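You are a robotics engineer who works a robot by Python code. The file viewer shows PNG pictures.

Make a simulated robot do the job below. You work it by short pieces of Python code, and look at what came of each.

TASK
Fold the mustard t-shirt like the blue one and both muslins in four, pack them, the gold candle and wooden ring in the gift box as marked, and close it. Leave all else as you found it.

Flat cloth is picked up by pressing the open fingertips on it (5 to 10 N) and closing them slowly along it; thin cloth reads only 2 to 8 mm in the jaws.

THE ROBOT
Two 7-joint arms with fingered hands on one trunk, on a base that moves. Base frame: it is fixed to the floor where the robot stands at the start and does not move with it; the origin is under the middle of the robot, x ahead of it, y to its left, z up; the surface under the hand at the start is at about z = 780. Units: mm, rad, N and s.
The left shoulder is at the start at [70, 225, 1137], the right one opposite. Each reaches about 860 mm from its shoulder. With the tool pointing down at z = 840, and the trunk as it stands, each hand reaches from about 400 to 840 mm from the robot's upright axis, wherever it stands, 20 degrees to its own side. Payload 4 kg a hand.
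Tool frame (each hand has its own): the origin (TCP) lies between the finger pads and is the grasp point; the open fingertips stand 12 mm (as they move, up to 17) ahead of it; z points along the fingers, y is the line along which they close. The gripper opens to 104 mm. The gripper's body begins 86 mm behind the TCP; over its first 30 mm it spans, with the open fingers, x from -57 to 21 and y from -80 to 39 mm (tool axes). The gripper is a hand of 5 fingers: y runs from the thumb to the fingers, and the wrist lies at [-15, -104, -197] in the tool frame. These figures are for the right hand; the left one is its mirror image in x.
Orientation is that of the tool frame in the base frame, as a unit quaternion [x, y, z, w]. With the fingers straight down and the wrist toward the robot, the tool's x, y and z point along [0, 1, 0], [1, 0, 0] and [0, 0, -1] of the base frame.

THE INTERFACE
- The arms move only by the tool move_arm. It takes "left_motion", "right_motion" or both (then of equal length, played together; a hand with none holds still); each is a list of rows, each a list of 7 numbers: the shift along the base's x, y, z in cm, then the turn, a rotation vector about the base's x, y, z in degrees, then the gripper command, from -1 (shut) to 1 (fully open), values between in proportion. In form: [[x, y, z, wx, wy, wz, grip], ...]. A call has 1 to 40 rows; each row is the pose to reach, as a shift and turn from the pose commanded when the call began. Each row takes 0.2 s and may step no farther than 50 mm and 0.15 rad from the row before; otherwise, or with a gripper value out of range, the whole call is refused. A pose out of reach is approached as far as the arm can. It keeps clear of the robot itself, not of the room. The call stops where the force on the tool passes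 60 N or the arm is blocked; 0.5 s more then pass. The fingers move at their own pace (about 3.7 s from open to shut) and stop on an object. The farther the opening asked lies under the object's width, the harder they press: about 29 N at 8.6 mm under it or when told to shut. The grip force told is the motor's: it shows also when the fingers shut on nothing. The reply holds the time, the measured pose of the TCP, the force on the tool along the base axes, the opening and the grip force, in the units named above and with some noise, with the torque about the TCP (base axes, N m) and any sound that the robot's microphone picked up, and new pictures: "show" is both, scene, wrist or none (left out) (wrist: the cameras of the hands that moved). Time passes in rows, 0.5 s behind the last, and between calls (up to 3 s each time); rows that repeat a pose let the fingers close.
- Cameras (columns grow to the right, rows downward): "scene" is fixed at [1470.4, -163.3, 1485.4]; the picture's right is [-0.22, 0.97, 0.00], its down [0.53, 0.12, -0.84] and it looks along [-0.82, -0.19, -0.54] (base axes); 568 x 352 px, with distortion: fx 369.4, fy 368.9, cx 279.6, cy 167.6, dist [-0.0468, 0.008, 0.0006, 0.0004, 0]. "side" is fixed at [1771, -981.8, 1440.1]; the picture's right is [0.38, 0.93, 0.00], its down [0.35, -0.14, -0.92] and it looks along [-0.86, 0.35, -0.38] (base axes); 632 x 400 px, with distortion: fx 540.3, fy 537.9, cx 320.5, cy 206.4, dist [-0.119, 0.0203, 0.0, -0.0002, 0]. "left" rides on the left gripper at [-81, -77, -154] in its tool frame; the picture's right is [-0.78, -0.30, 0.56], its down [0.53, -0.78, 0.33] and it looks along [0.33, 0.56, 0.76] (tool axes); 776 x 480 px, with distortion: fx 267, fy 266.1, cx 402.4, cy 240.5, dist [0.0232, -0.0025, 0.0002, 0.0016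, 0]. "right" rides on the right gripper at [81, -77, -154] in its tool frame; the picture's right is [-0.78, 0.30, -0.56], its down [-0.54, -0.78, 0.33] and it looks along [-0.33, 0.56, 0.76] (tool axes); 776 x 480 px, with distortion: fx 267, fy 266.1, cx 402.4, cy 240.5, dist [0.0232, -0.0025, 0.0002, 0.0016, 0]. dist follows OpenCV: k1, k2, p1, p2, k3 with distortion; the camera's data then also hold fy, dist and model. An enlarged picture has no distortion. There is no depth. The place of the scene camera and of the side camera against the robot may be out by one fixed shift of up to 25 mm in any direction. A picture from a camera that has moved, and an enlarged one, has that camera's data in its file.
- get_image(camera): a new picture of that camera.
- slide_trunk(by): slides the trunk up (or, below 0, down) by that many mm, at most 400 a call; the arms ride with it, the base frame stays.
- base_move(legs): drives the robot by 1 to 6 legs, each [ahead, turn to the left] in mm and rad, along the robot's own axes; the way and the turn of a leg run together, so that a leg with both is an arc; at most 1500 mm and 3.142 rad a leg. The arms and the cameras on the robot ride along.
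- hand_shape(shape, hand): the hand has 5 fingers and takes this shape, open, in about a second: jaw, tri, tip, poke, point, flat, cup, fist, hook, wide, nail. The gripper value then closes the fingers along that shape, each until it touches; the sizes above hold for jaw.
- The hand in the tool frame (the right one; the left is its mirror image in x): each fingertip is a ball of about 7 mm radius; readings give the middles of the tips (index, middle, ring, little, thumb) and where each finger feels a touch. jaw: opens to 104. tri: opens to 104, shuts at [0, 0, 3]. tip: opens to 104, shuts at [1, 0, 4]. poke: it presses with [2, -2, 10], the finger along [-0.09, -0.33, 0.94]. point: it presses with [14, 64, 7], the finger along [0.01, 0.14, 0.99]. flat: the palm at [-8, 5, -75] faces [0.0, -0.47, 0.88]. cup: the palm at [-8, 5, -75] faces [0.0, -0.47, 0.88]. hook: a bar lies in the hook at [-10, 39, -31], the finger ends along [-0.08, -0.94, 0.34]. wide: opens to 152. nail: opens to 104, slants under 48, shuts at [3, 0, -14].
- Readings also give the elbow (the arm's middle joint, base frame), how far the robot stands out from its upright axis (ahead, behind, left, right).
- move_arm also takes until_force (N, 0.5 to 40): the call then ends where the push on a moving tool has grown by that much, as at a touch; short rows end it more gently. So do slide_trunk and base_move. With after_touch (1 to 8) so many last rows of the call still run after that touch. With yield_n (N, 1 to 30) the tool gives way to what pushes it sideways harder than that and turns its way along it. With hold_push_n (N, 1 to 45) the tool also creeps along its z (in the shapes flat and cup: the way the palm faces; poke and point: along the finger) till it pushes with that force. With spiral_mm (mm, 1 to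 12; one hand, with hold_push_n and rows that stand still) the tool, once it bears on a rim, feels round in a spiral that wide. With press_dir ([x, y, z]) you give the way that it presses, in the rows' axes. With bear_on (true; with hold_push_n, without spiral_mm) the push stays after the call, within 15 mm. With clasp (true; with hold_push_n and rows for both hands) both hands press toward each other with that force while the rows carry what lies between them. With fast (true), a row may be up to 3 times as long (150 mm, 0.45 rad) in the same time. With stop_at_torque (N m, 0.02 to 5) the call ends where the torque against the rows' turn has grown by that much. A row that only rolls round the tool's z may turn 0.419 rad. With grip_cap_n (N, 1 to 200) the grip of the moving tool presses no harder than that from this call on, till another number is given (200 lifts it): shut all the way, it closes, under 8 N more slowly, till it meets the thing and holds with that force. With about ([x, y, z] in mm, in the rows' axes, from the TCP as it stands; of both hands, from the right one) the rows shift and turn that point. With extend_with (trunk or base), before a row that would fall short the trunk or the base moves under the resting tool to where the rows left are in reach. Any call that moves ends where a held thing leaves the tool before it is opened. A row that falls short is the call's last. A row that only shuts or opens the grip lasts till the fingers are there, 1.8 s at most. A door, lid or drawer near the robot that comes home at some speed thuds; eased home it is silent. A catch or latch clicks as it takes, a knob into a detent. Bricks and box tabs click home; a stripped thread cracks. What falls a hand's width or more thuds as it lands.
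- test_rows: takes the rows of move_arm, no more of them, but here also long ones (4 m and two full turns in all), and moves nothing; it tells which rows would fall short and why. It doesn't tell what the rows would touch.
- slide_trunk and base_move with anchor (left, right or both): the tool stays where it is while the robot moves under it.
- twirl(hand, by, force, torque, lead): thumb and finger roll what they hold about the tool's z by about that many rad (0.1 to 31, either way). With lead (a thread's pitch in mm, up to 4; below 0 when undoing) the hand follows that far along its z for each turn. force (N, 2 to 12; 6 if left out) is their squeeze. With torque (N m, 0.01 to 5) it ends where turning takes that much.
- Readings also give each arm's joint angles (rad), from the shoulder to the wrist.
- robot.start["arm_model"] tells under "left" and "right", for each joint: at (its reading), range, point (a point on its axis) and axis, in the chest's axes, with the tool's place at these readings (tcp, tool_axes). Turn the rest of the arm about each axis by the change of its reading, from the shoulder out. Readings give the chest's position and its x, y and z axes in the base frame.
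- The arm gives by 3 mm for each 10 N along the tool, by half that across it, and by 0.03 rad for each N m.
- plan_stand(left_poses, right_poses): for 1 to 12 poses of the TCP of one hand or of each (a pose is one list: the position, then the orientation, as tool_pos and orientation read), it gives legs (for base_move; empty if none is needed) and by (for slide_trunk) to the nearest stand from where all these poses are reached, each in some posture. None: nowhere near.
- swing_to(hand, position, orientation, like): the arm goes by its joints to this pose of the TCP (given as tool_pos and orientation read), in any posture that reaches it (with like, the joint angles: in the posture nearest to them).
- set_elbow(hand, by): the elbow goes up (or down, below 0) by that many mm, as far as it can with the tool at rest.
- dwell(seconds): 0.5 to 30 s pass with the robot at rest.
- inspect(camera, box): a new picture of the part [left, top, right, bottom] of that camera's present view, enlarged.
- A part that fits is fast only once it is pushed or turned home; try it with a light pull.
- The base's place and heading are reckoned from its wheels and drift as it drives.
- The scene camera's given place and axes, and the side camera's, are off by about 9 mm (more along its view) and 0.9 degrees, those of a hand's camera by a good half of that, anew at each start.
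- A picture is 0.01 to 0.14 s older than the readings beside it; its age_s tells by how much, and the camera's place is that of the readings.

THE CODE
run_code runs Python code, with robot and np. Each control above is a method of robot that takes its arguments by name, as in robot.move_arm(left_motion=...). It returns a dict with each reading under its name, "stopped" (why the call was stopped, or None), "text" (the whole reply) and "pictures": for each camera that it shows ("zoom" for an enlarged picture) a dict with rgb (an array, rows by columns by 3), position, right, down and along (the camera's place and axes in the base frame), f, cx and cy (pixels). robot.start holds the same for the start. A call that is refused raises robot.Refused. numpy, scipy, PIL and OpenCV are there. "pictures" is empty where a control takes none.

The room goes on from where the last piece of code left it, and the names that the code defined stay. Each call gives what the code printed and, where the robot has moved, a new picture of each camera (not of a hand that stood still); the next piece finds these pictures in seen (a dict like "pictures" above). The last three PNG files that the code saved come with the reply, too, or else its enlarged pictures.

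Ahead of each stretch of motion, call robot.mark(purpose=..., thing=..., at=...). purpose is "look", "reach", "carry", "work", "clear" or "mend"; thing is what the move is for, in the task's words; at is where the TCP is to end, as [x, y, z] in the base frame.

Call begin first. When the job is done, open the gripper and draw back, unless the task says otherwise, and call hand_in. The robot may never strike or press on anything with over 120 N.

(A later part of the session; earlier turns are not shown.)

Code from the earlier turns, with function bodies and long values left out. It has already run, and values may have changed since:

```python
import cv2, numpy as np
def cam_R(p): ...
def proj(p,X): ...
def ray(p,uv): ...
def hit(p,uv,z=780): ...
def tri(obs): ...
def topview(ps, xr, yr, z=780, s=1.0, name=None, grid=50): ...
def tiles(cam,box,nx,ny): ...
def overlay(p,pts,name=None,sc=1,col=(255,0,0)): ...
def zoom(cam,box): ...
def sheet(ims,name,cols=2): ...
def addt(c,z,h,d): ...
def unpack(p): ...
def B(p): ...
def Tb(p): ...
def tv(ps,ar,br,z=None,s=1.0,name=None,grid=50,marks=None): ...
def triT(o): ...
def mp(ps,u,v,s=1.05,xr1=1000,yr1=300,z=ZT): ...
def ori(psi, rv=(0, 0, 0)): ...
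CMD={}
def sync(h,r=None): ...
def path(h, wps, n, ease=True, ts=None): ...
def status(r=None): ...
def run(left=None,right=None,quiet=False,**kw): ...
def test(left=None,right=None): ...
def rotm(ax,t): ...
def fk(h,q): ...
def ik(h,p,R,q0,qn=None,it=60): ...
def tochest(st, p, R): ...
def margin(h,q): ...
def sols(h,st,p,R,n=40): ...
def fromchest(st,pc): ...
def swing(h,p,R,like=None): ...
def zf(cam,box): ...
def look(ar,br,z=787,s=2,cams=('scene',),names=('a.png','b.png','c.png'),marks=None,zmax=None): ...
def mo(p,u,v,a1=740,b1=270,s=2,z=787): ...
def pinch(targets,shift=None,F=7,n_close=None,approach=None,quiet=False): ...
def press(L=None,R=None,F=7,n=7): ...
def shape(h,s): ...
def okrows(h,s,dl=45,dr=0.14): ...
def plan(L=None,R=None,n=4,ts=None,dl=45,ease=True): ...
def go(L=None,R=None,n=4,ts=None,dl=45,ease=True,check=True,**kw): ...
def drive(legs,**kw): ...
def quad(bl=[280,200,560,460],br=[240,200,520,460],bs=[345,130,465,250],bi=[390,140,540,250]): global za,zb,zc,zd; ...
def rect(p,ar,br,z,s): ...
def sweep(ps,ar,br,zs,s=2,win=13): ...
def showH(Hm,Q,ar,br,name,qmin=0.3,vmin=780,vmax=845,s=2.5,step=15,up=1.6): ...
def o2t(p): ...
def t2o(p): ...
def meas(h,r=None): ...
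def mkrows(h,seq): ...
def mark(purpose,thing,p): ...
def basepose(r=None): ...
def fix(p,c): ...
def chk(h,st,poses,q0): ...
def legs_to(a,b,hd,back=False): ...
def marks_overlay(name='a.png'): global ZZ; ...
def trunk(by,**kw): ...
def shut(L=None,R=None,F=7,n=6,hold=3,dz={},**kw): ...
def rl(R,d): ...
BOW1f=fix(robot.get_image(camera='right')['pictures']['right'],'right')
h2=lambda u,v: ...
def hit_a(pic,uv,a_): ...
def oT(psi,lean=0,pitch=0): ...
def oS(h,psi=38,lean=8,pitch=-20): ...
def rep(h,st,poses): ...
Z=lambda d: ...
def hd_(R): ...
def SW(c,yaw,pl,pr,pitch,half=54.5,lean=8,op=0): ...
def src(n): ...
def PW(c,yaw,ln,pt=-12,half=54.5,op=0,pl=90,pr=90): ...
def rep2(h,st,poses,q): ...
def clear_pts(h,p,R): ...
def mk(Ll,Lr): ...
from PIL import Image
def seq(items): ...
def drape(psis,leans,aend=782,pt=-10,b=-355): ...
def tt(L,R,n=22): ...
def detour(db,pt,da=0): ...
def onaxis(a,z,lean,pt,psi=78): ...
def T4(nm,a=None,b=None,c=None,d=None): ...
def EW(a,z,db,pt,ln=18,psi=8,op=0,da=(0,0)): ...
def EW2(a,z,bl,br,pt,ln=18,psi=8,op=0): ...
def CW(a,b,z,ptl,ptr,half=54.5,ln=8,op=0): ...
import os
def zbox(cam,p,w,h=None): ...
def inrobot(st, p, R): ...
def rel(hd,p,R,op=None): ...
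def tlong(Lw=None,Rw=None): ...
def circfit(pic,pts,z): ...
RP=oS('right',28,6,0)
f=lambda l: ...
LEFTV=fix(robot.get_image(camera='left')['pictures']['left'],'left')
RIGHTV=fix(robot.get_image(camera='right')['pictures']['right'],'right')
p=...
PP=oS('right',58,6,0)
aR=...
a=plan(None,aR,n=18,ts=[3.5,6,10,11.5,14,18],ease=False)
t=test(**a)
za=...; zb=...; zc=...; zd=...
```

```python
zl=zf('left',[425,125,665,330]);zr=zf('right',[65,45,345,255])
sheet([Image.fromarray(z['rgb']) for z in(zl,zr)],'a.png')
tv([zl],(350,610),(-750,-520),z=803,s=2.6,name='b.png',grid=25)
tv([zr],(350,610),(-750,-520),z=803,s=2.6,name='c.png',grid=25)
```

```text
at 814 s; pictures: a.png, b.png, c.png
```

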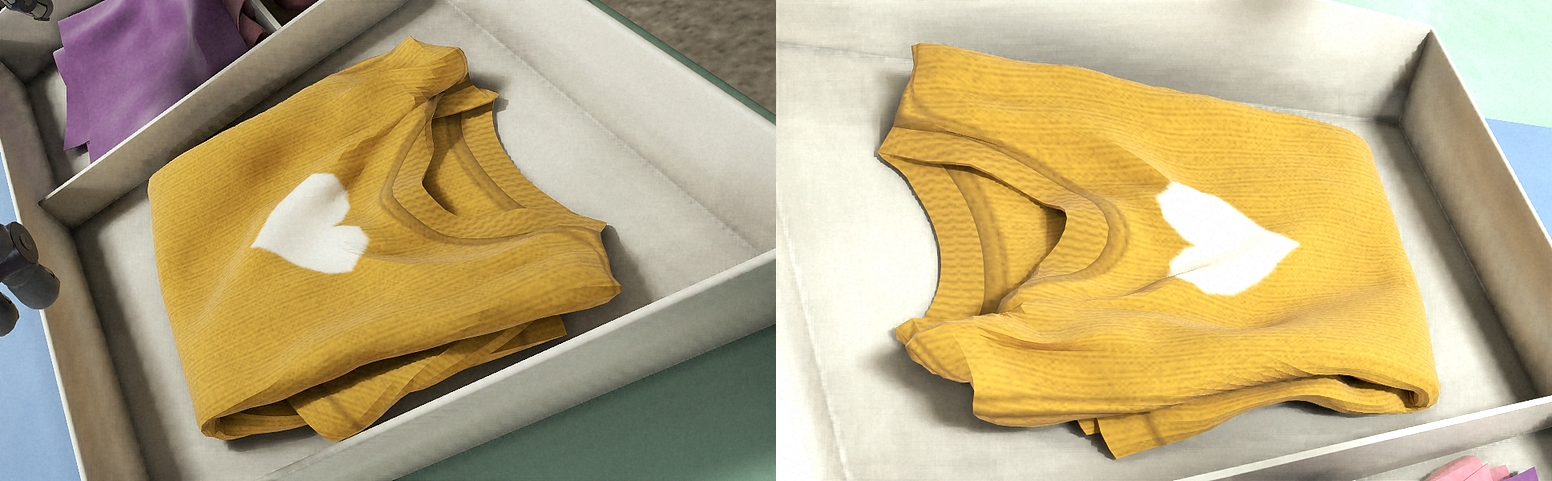

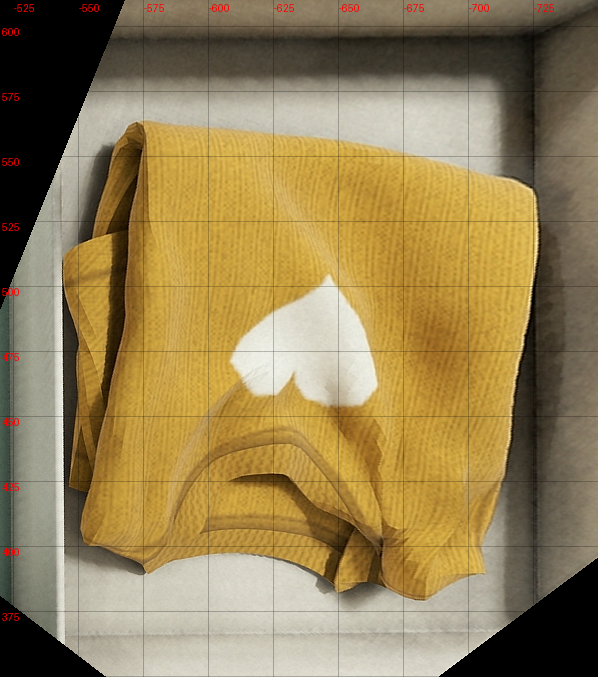

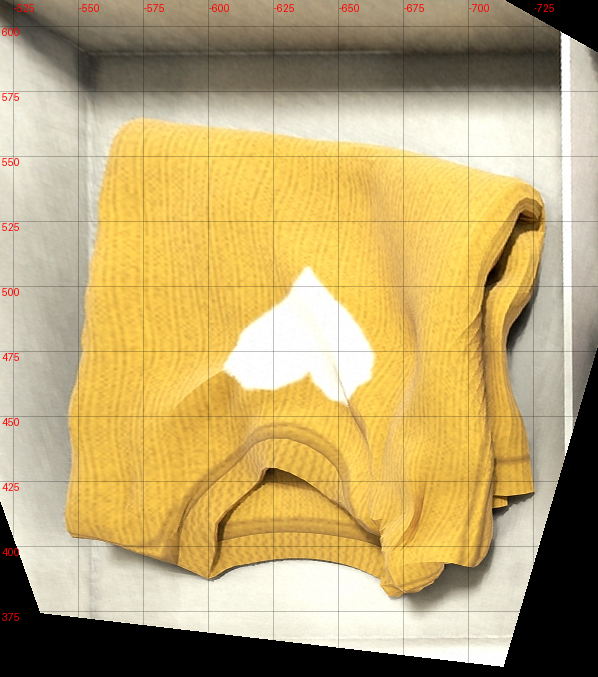

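```python
za=zbox('scene',(753,-738,815),50);zb=zbox('side',(753,-738,815),70)
sheet([Image.fromarray(z['rgb']) for z in(za,zb,BOW1f)],'a.png')
_=look((600,910),(-960,-510),z=807,s=2,cams=('scene','side'),names=('b.png','c.png'))
print(np.round(Tb(BOW1f['position'])))
```

```text
[ 568. -750. 1090.]
at 814 s; pictures: a.png, b.png, c.png
```

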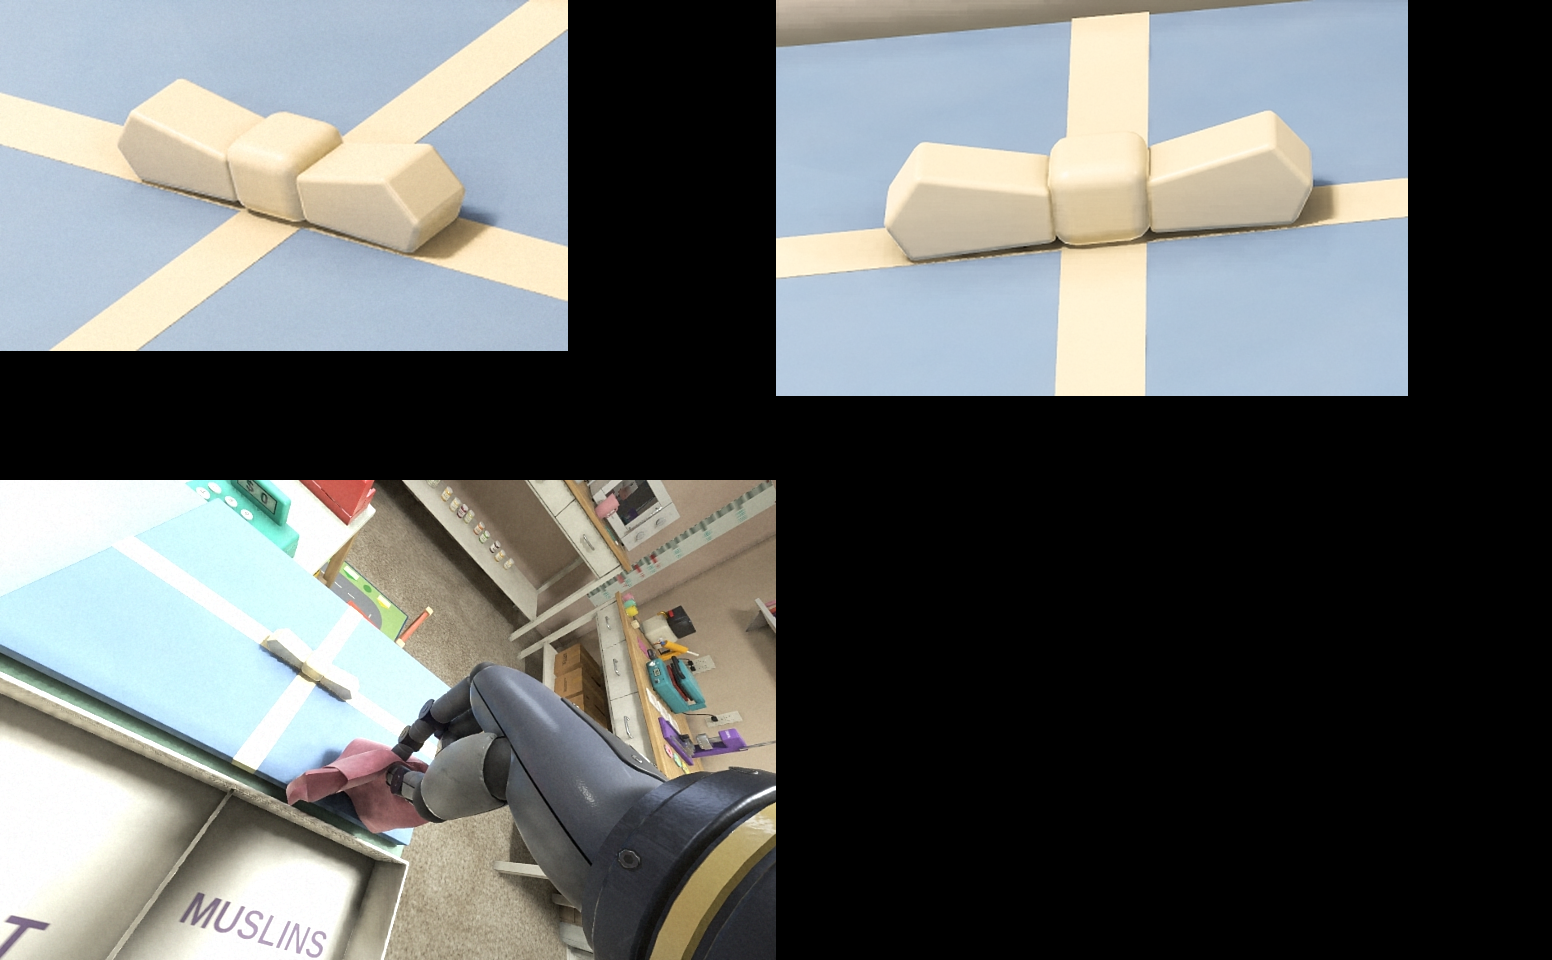

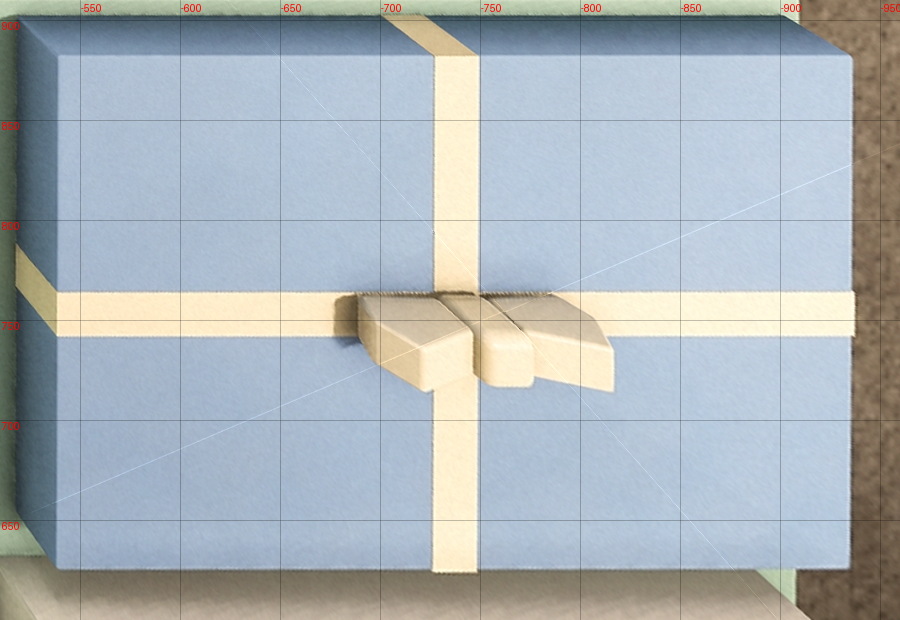

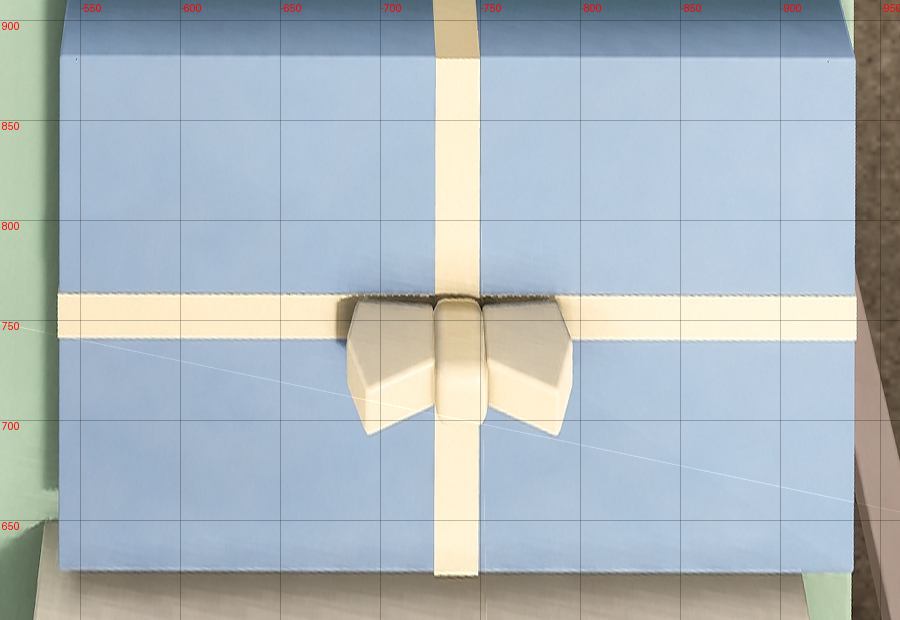

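```python
mark('reach','gift box lid',(750,-738,875))
r=drive([[0,np.radians(23)]])
CMD['left'][2]=56;CMD['right'][2]=26
GL=oS('right',0,0,-8)
a=plan(None,[((715,-690,893),oS('right',32,2,-7),40),((746,-737,880),GL,60)],n=9);t=test(**a)
if 'every row is in reach' in t['text']:
    r=run(**a);r=shape('right','jaw')
    zb=zbox('right',(753,-738,820),260);za=zbox('left',(753,-738,820),160)
    sheet([Image.fromarray(z['rgb']) for z in(za,zb)],'a.png')
    _=look((330,630),(-940,-500),z=848,s=2,cams=('scene','side'),names=('b.png','c.png'))
```

```text
t 815.6 stopped: None
left [ 619.2 -347.4  935.4] y [ 0.43 -0.9   0.1 ] z [ 0.05 -0.09 -0.99] F [0.6 0.7 0.2] open 55.2 grip 0.1 err [0. 0. 0.] elb [410. -48. 934.]
right [ 692.  -615.9  885.3] y [0.44 0.89 0.11] z [-0.01  0.13 -0.99] F [1.  1.  1.4] open 25.4 grip 0.0 err [0. 0. 0.] elb [ 354. -756. 1107.]
base [ 102.8 -310.6  -12.9 1200.3]
every row is in reach
right fingertips at the last pose, as now bent (base frame): [[632.0, -855.0, 879.0], [601.0, -859.0, 926.0], [594.0, -874.0, 934.0], [590.0, -884.0, 940.0], [592.0, -848.0, 874.0]]
t 818.0 stopped: None
left [ 619.1 -347.9  935.6] y [ 0.43 -0.9   0.1 ] z [ 0.05 -0.09 -0.99] F [-0.1  0.6  0.2] open 55.2 grip 0.0 err [-0.1 -0.5  0.2] elb [410. -48. 934.]
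right [ 746.1 -737.   880.1] y [0.99 0.   0.14] z [ 0.14  0.01 -0.99] F [ 2.2  1.5 -0.2] open 59.4 grip 0.0 err [ 0.1 -0.   0.1] elb [ 317. -798. 1135.]
[[6.3, 56.0, 4.4], [-10.9, 56.2, 4.6], [-27.9, 50.5, 2.0], [-43.1, 45.0, -13.6], [0.0, -58.9, 2.9]] 97.3
at 820 s; pictures: scene, right, left, side, a.png, b.png, c.png
```

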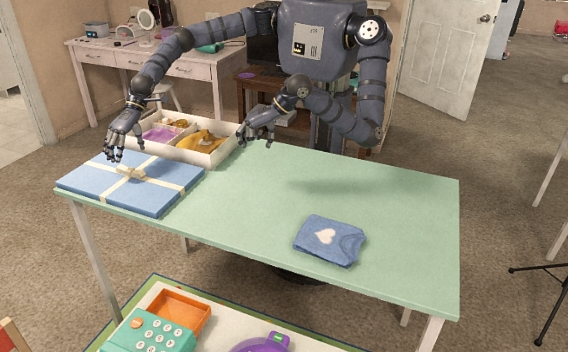

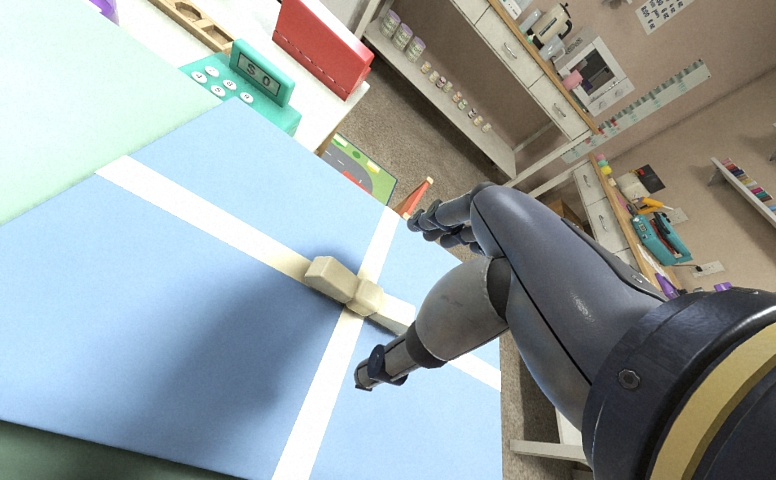

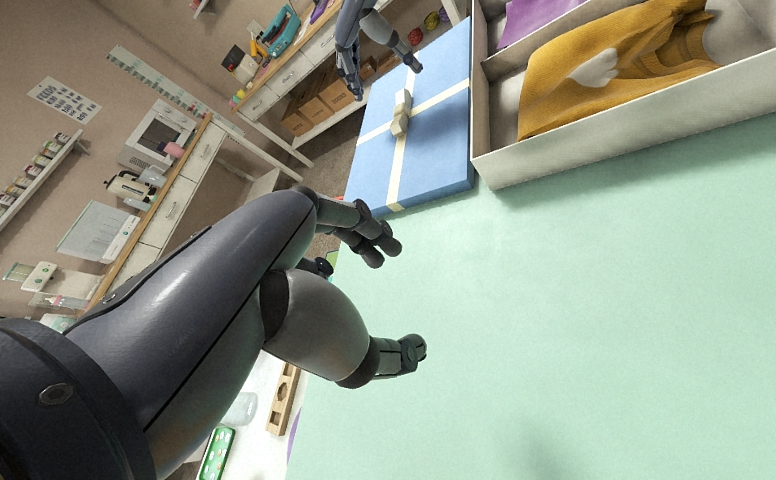

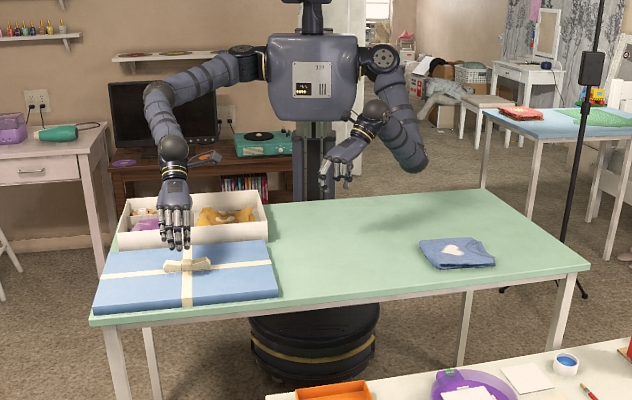

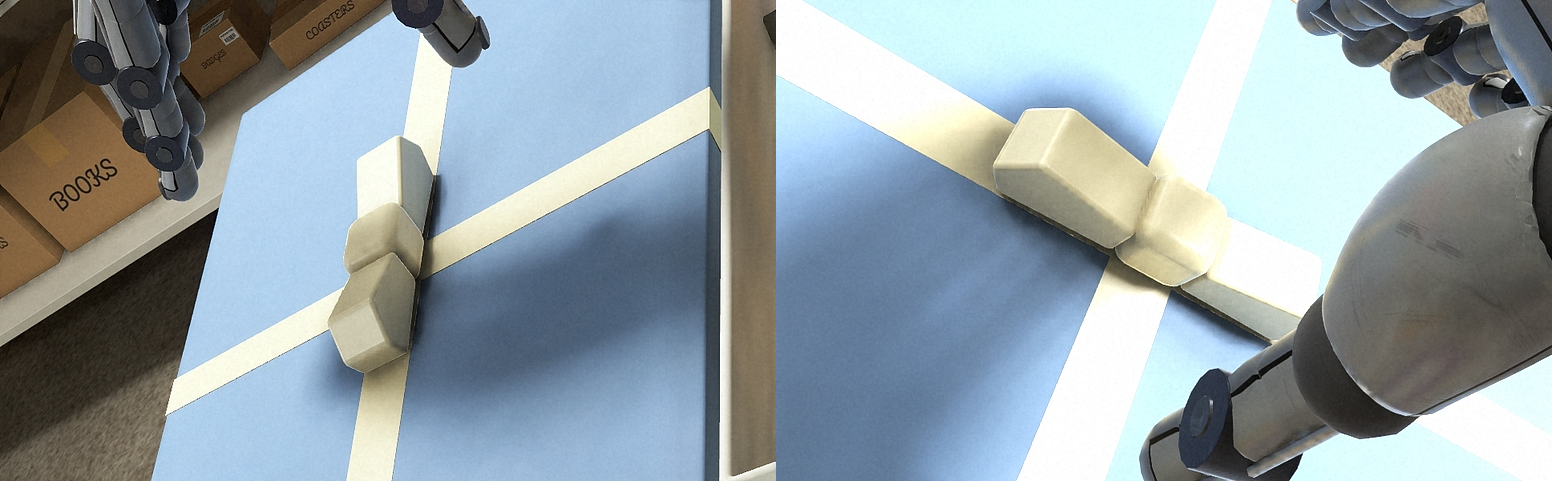

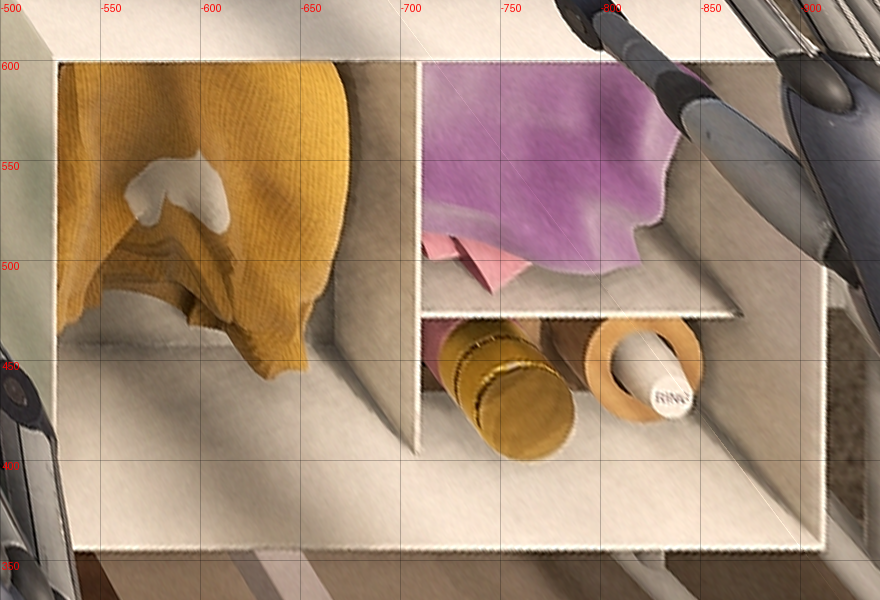

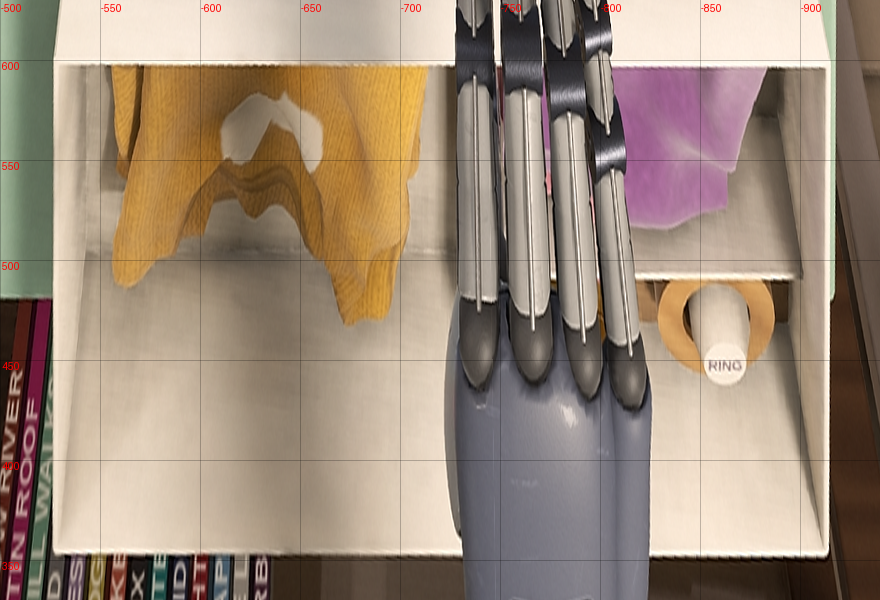

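```python
LN=fix(robot.get_image(camera='left')['pictures']['left'],'left');RN=fix(robot.get_image(camera='right')['pictures']['right'],'right')
for p in(LEFTV,RIGHTV,LN,RN): print(np.round(Tb(p['position'])))
tv([LEFTV],(335,625),(-935,-505),z=848,s=2.6,name='a.png',grid=25)
tv([RIGHTV],(335,625),(-935,-505),z=848,s=2.6,name='b.png',grid=25)
tv([RN],(605,900),(-955,-520),z=807,s=2.6,name='c.png',grid=25)
```

```text
[ 472. -465. 1074.]
[ 320. -844. 1030.]
[ 506. -305. 1074.]
[ 645. -660. 1021.]
at 823 s; pictures: a.png, b.png, c.png
```

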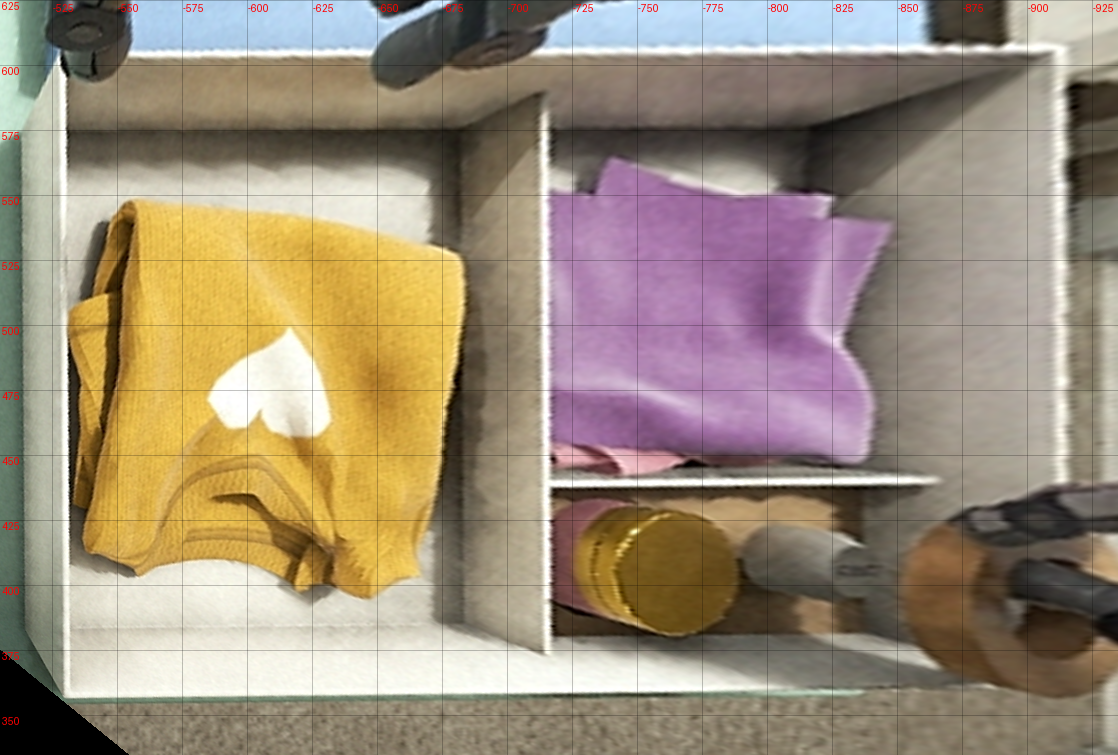

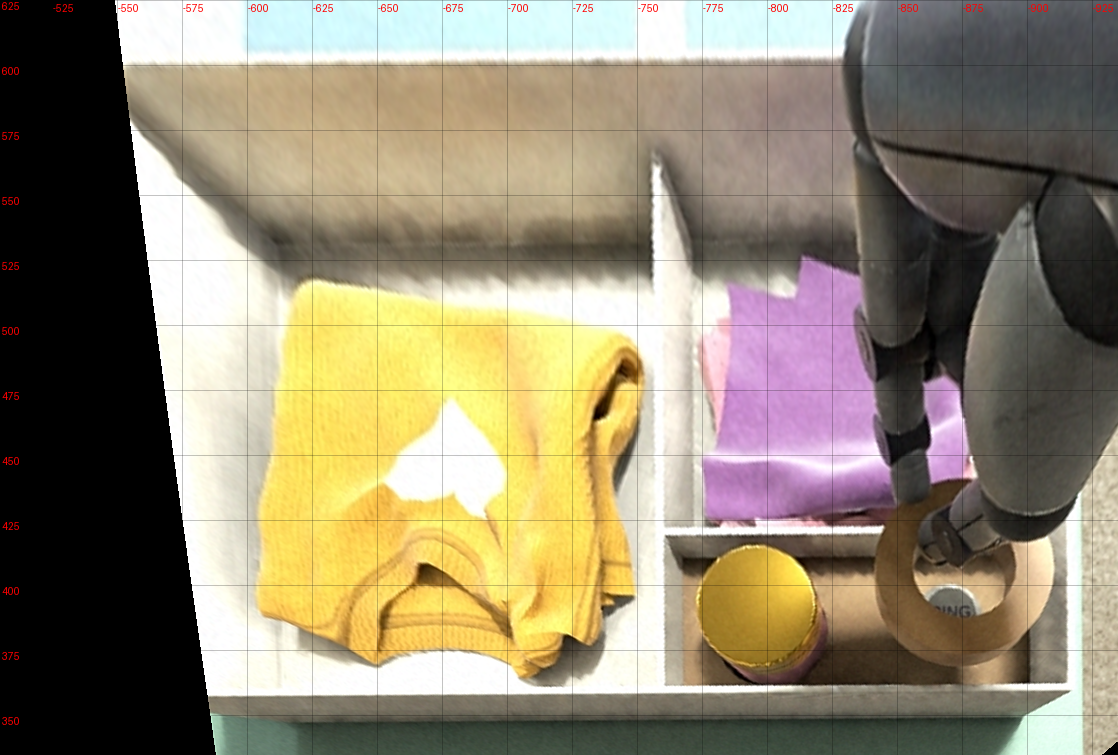

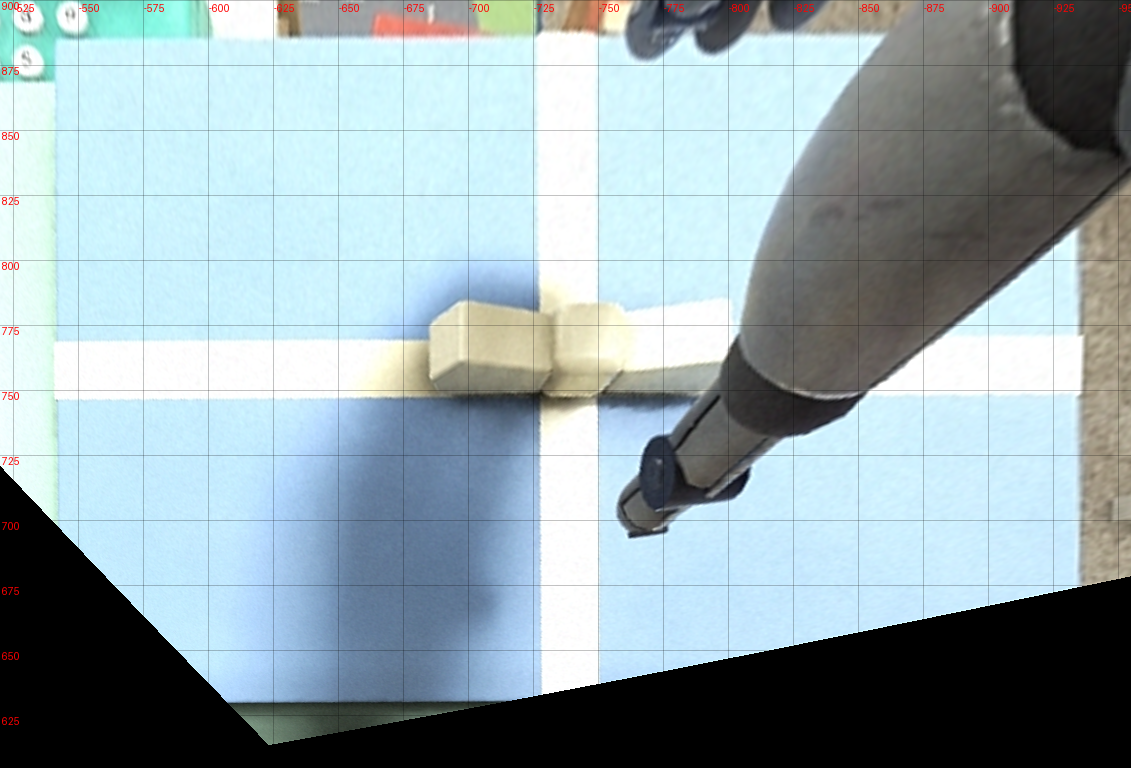

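```python
zl=zf('left',[430,90,550,200])
ims=[]
for p,ar,br,z in((zl,(580,650),(-620,-510),848.5),(zl,(580,650),(-620,-510),805.5),(BOW1f,(580,650),(-790,-680),848.5),(BOW1f,(580,650),(-790,-680),805.5),(BOW1f,(580,650),(-960,-850),848.5),(BOW1f,(580,650),(-960,-850),805.5)):
    tv([p],ar,br,z=z,s=5,name='t.png',grid=10);ims.append(Image.open('t.png').copy())
W=Image.new('RGB',(1100,1050))
for i,im in enumerate(ims): W.paste(im,((i%2)*550,(i//2)*350))
W.save('a.png');os.remove('t.png')
```

```text
at 825 s; pictures: a.png
```

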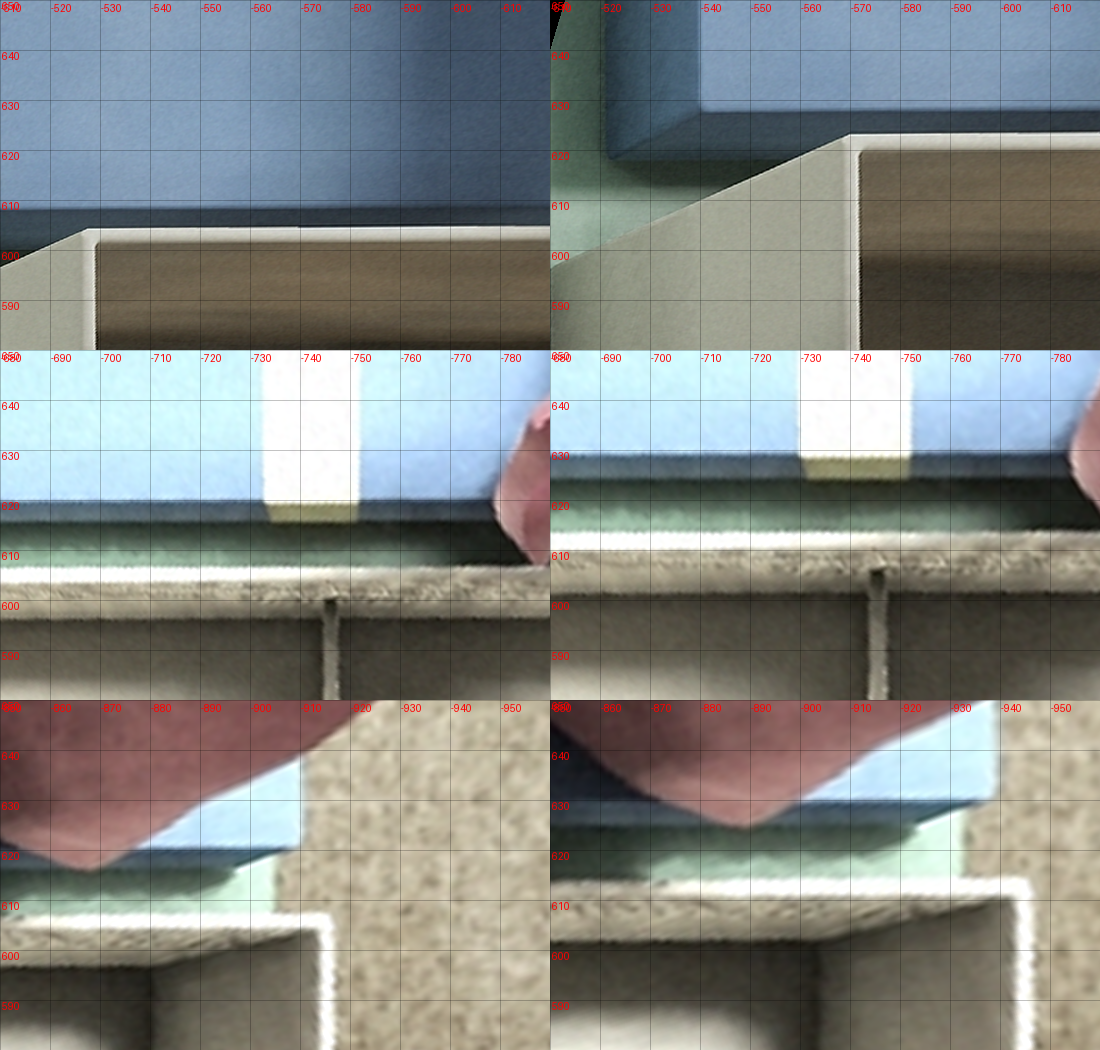

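```python
sync('right');CMD['right'][2]=97
GL=oS('right',0.3,0,0);pK=np.array([759.0,-737.5,821.5])
mark('reach','gift box lid',pK)
r=go(None,[((756,-737.5,855),oS('right',0.3,0,-2),66),(pK,GL,44)],n=10,ts=[5,10],until_force=12)
if not r['stopped']:
    r=go(None,[(pK,GL,22),(pK,GL,6),(pK,GL,6)],n=9,ts=[4,7,9],ease=False,grip_cap_n=20)
    print(r['right_fingertips'],[k for k in r if 'touch' in k or 'feel' in k])
    G0=meas('right');RG0=fix(robot.get_image(camera='right')['pictures']['right'],'right')
    mark('carry','gift box lid',pK+[0,0,30])
    r=go(None,[(pK+[0,0,30],GL,6)],n=5)
    print(r['text'][-900:])
    RG1=fix(robot.get_image(camera='right')['pictures']['right'],'right')
    tv([RG0],(605,900),(-955,-520),z=805.5,s=1.7,name='a.png',grid=25)
    tv([RG1],(605,900),(-955,-520),z=835.5,s=1.7,name='b.png',grid=25)
```

```text
t 827.7 stopped: None
left [ 619.3 -347.9  935.5] y [ 0.43 -0.9   0.1 ] z [ 0.05 -0.09 -0.99] F [-0.4  0.3  0.2] open 55.2 grip 0.1 err [ 0.1 -0.5  0.1] elb [410. -48. 934.]
right [ 758.6 -738.1  821.5] y [ 1.   -0.   -0.01] z [-0.01 -0.   -1.  ] F [3.5 1.3 3.1] open 43.4 grip 0.0 err [-0.4 -0.6  0. ] elb [ 357. -752. 1108.]
t 830.3 stopped: None
left [ 619.1 -347.9  935.5] y [ 0.43 -0.9   0.1 ] z [ 0.05 -0.09 -0.99] F [-0.3  0.4  0.2] open 55.2 grip 0.0 err [-0.1 -0.5  0.1] elb [410. -48. 934.]
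right [ 758.9 -738.3  821.6] y [ 1.   -0.   -0.01] z [-0.01 -0.   -1.  ] F [4.8 0.6 3.6] open 23.4 grip 20.4 err [-0.1 -0.8  0.1] elb [ 357. -752. 1108.]
[[6.7, 18.8, 3.9], [-11.1, 19.8, 3.6], [-27.2, 18.7, 1.2], [-42.7, 18.1, -12.1], [0.6, -15.6, 1.8]] ['right_touch']
t 831.6 stopped: None
left [ 619.2 -348.   935.5] y [ 0.43 -0.9   0.1 ] z [ 0.05 -0.09 -0.99] F [-0.2  0.3  0.1] open 55.2 grip 0.0 err [ 0.  -0.6  0.1] elb [410. -48. 934.]
right [ 759.1 -738.1  851.7] y [ 1.   -0.   -0.01] z [-0.01 -0.   -1.  ] F [ 2.1  1.5 -0.5] open 23.4 grip 19.7 err [ 0.1 -0.6  0.2] elb [ 353. -762. 1123.]
[396.0, -116.0, 934.0]
right_tool_pos: [625.4, -854.4, 851.7]
right_orientation: [0.764, 0.645, -0.002, -0.002]
right_force: [2.3, 1.1, -0.5]
right_moment: [-0.32, 0.4, -0.06]
right_opening: 23.4
right_finger_force: 19.7
right_shape: jaw
right_fingertips: [[7.0, 19.5, 3.8], [-11.1, 19.8, 3.6], [-27.5, 17.7, 1.3], [-42.7, 18.1, -12.1], [0.6, -15.6, 1.8]]
right_touch: [[7.0, 15.6, 3.8], [-10.8, 14.7, 4.4], [-26.6, 13.3, 0.7], -, [1.5, -11.0, 2.3]]
right_joint angles: [1.295, 0.578, -1.529, 0.892, 1.368, -0.703, 0.147]
right_elbow: [221.0, -810.0, 1123.0]
right joints allow a turn about the tool's z of: [1.396, -0.524]
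trunk travel left (down, up): [-695.0, 245.0]
robot x, y, heading: [49.6, -323.4, -0.392]
stands out: [800.0, 270.0, 390.0, 450.0]
chest position: [50.8, -318.8, 1200.1]
chest axes: [[0.9233, -0.3841, -0.0003], [0.3841, 0.9233, 0.0001], [0.0002, -0.0002, 1.0]]
stops so far: 1
at 832 s; pictures: scene, right, side, a.png, b.png
```

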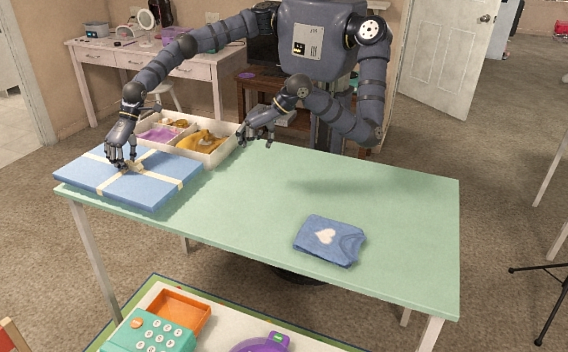

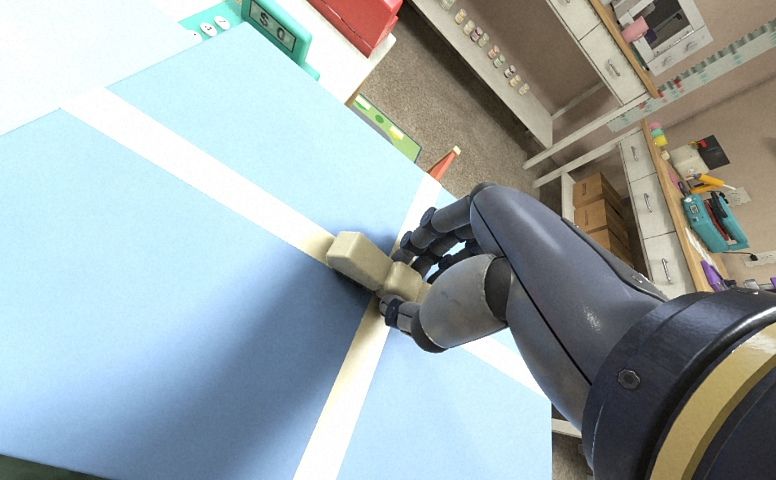

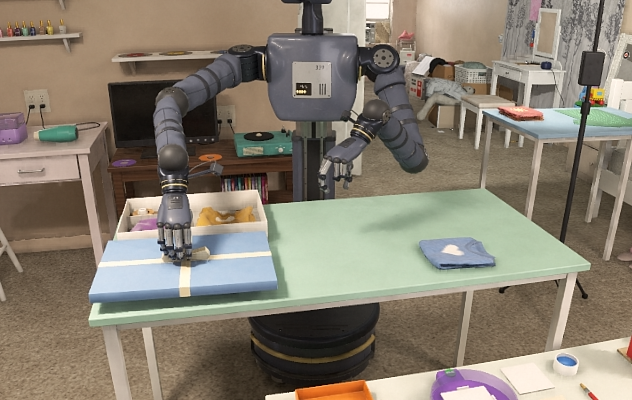

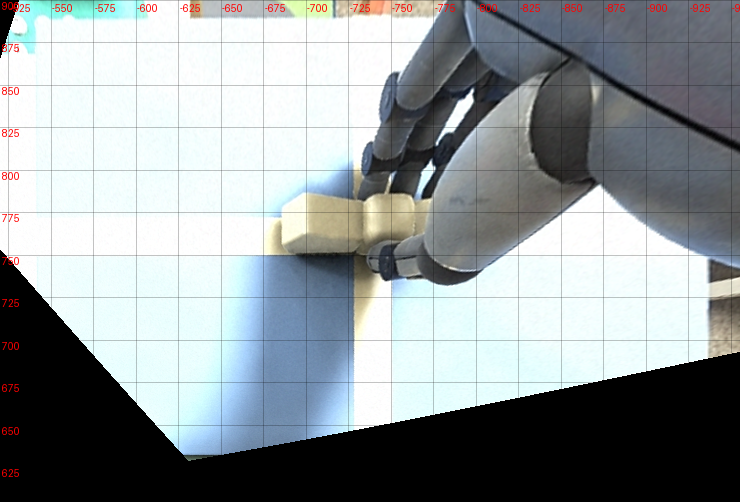

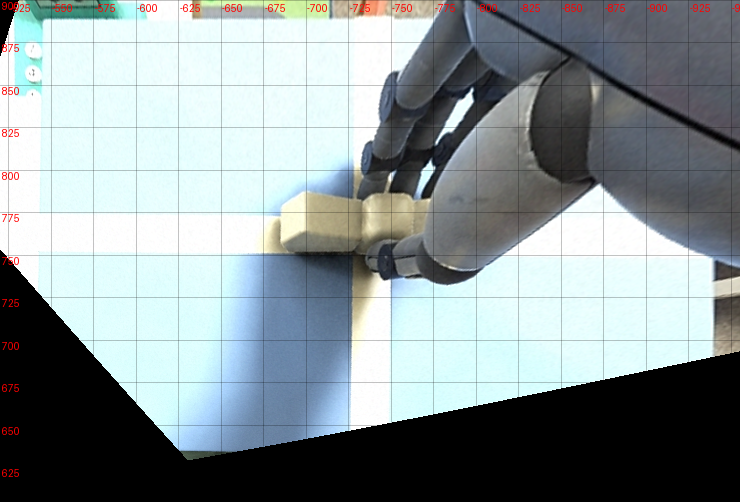

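```python
def corners(cam,cs,z,half=16,s=7):
    ims=[]
    for c in cs:
        if cam in('scene','side'): p=zbox(cam,(c[0],c[1],z),30 if cam=='scene' else 36)
        else: p=zbox(cam,(c[0],c[1],z),70)
        a0=int(round(c[0]/5)*5);b0=int(round(c[1]/5)*5)
        tv([p],(a0-half-4,a0+half+4),(b0-half-4,b0+half+4),z=z,s=s,name='t.png',grid=10);ims.append(Image.open('t.png').copy())
    os.remove('t.png');return ims
def tile(rows,name):
    w,h=rows[0][0].size;W=Image.new('RGB',((w+6)*max(len(r) for r in rows),(h+6)*len(rows)))
    for j,r_ in enumerate(rows):
        for i,im in enumerate(r_): W.paste(im,(i*(w+6),j*(h+6)))
    W.save(name)
BC=[(601,-527),(601,-913),(355,-527),(355,-913)]
tile([corners('scene',BC,848.5),corners('side',BC,848.5)],'b.png')
pH=np.array([481.9,-721.1,898.])
mark('carry','gift box lid',pH)
r=go(None,[((757,-738,890),GL,6),((715,-735,910),GL,6),((560,-726,911),GL,6),((492,-721.7,905),GL,6),(pH,GL,6)],n=20,ts=[3.5,7,13,17.5,20],ease=False)
LC=[(606,-522),(606,-918),(350,-522),(350,-918)]
zt=meas('right')[0][2]-16.1;print(zt)
tile([corners('scene',LC,zt),corners('side',LC,zt)],'a.png')
```

```text
t 835.9 stopped: None
left [ 619.1 -348.1  935.5] y [ 0.43 -0.9   0.1 ] z [ 0.05 -0.09 -0.99] F [-0.   0.2 -0.2] open 55.2 grip 0.0 err [-0.1 -0.7  0.1] elb [410. -48. 934.]
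right [ 481.3 -721.   898.4] y [ 1.   -0.   -0.01] z [-0.01 -0.   -1.  ] F [2.3 1.7 0.7] open 23.5 grip 20.2 err [-0.6  0.1  0.4] elb [ 110. -871. 1179.]
882.3
at 836 s; pictures: scene, right, side, b.png, a.png
```

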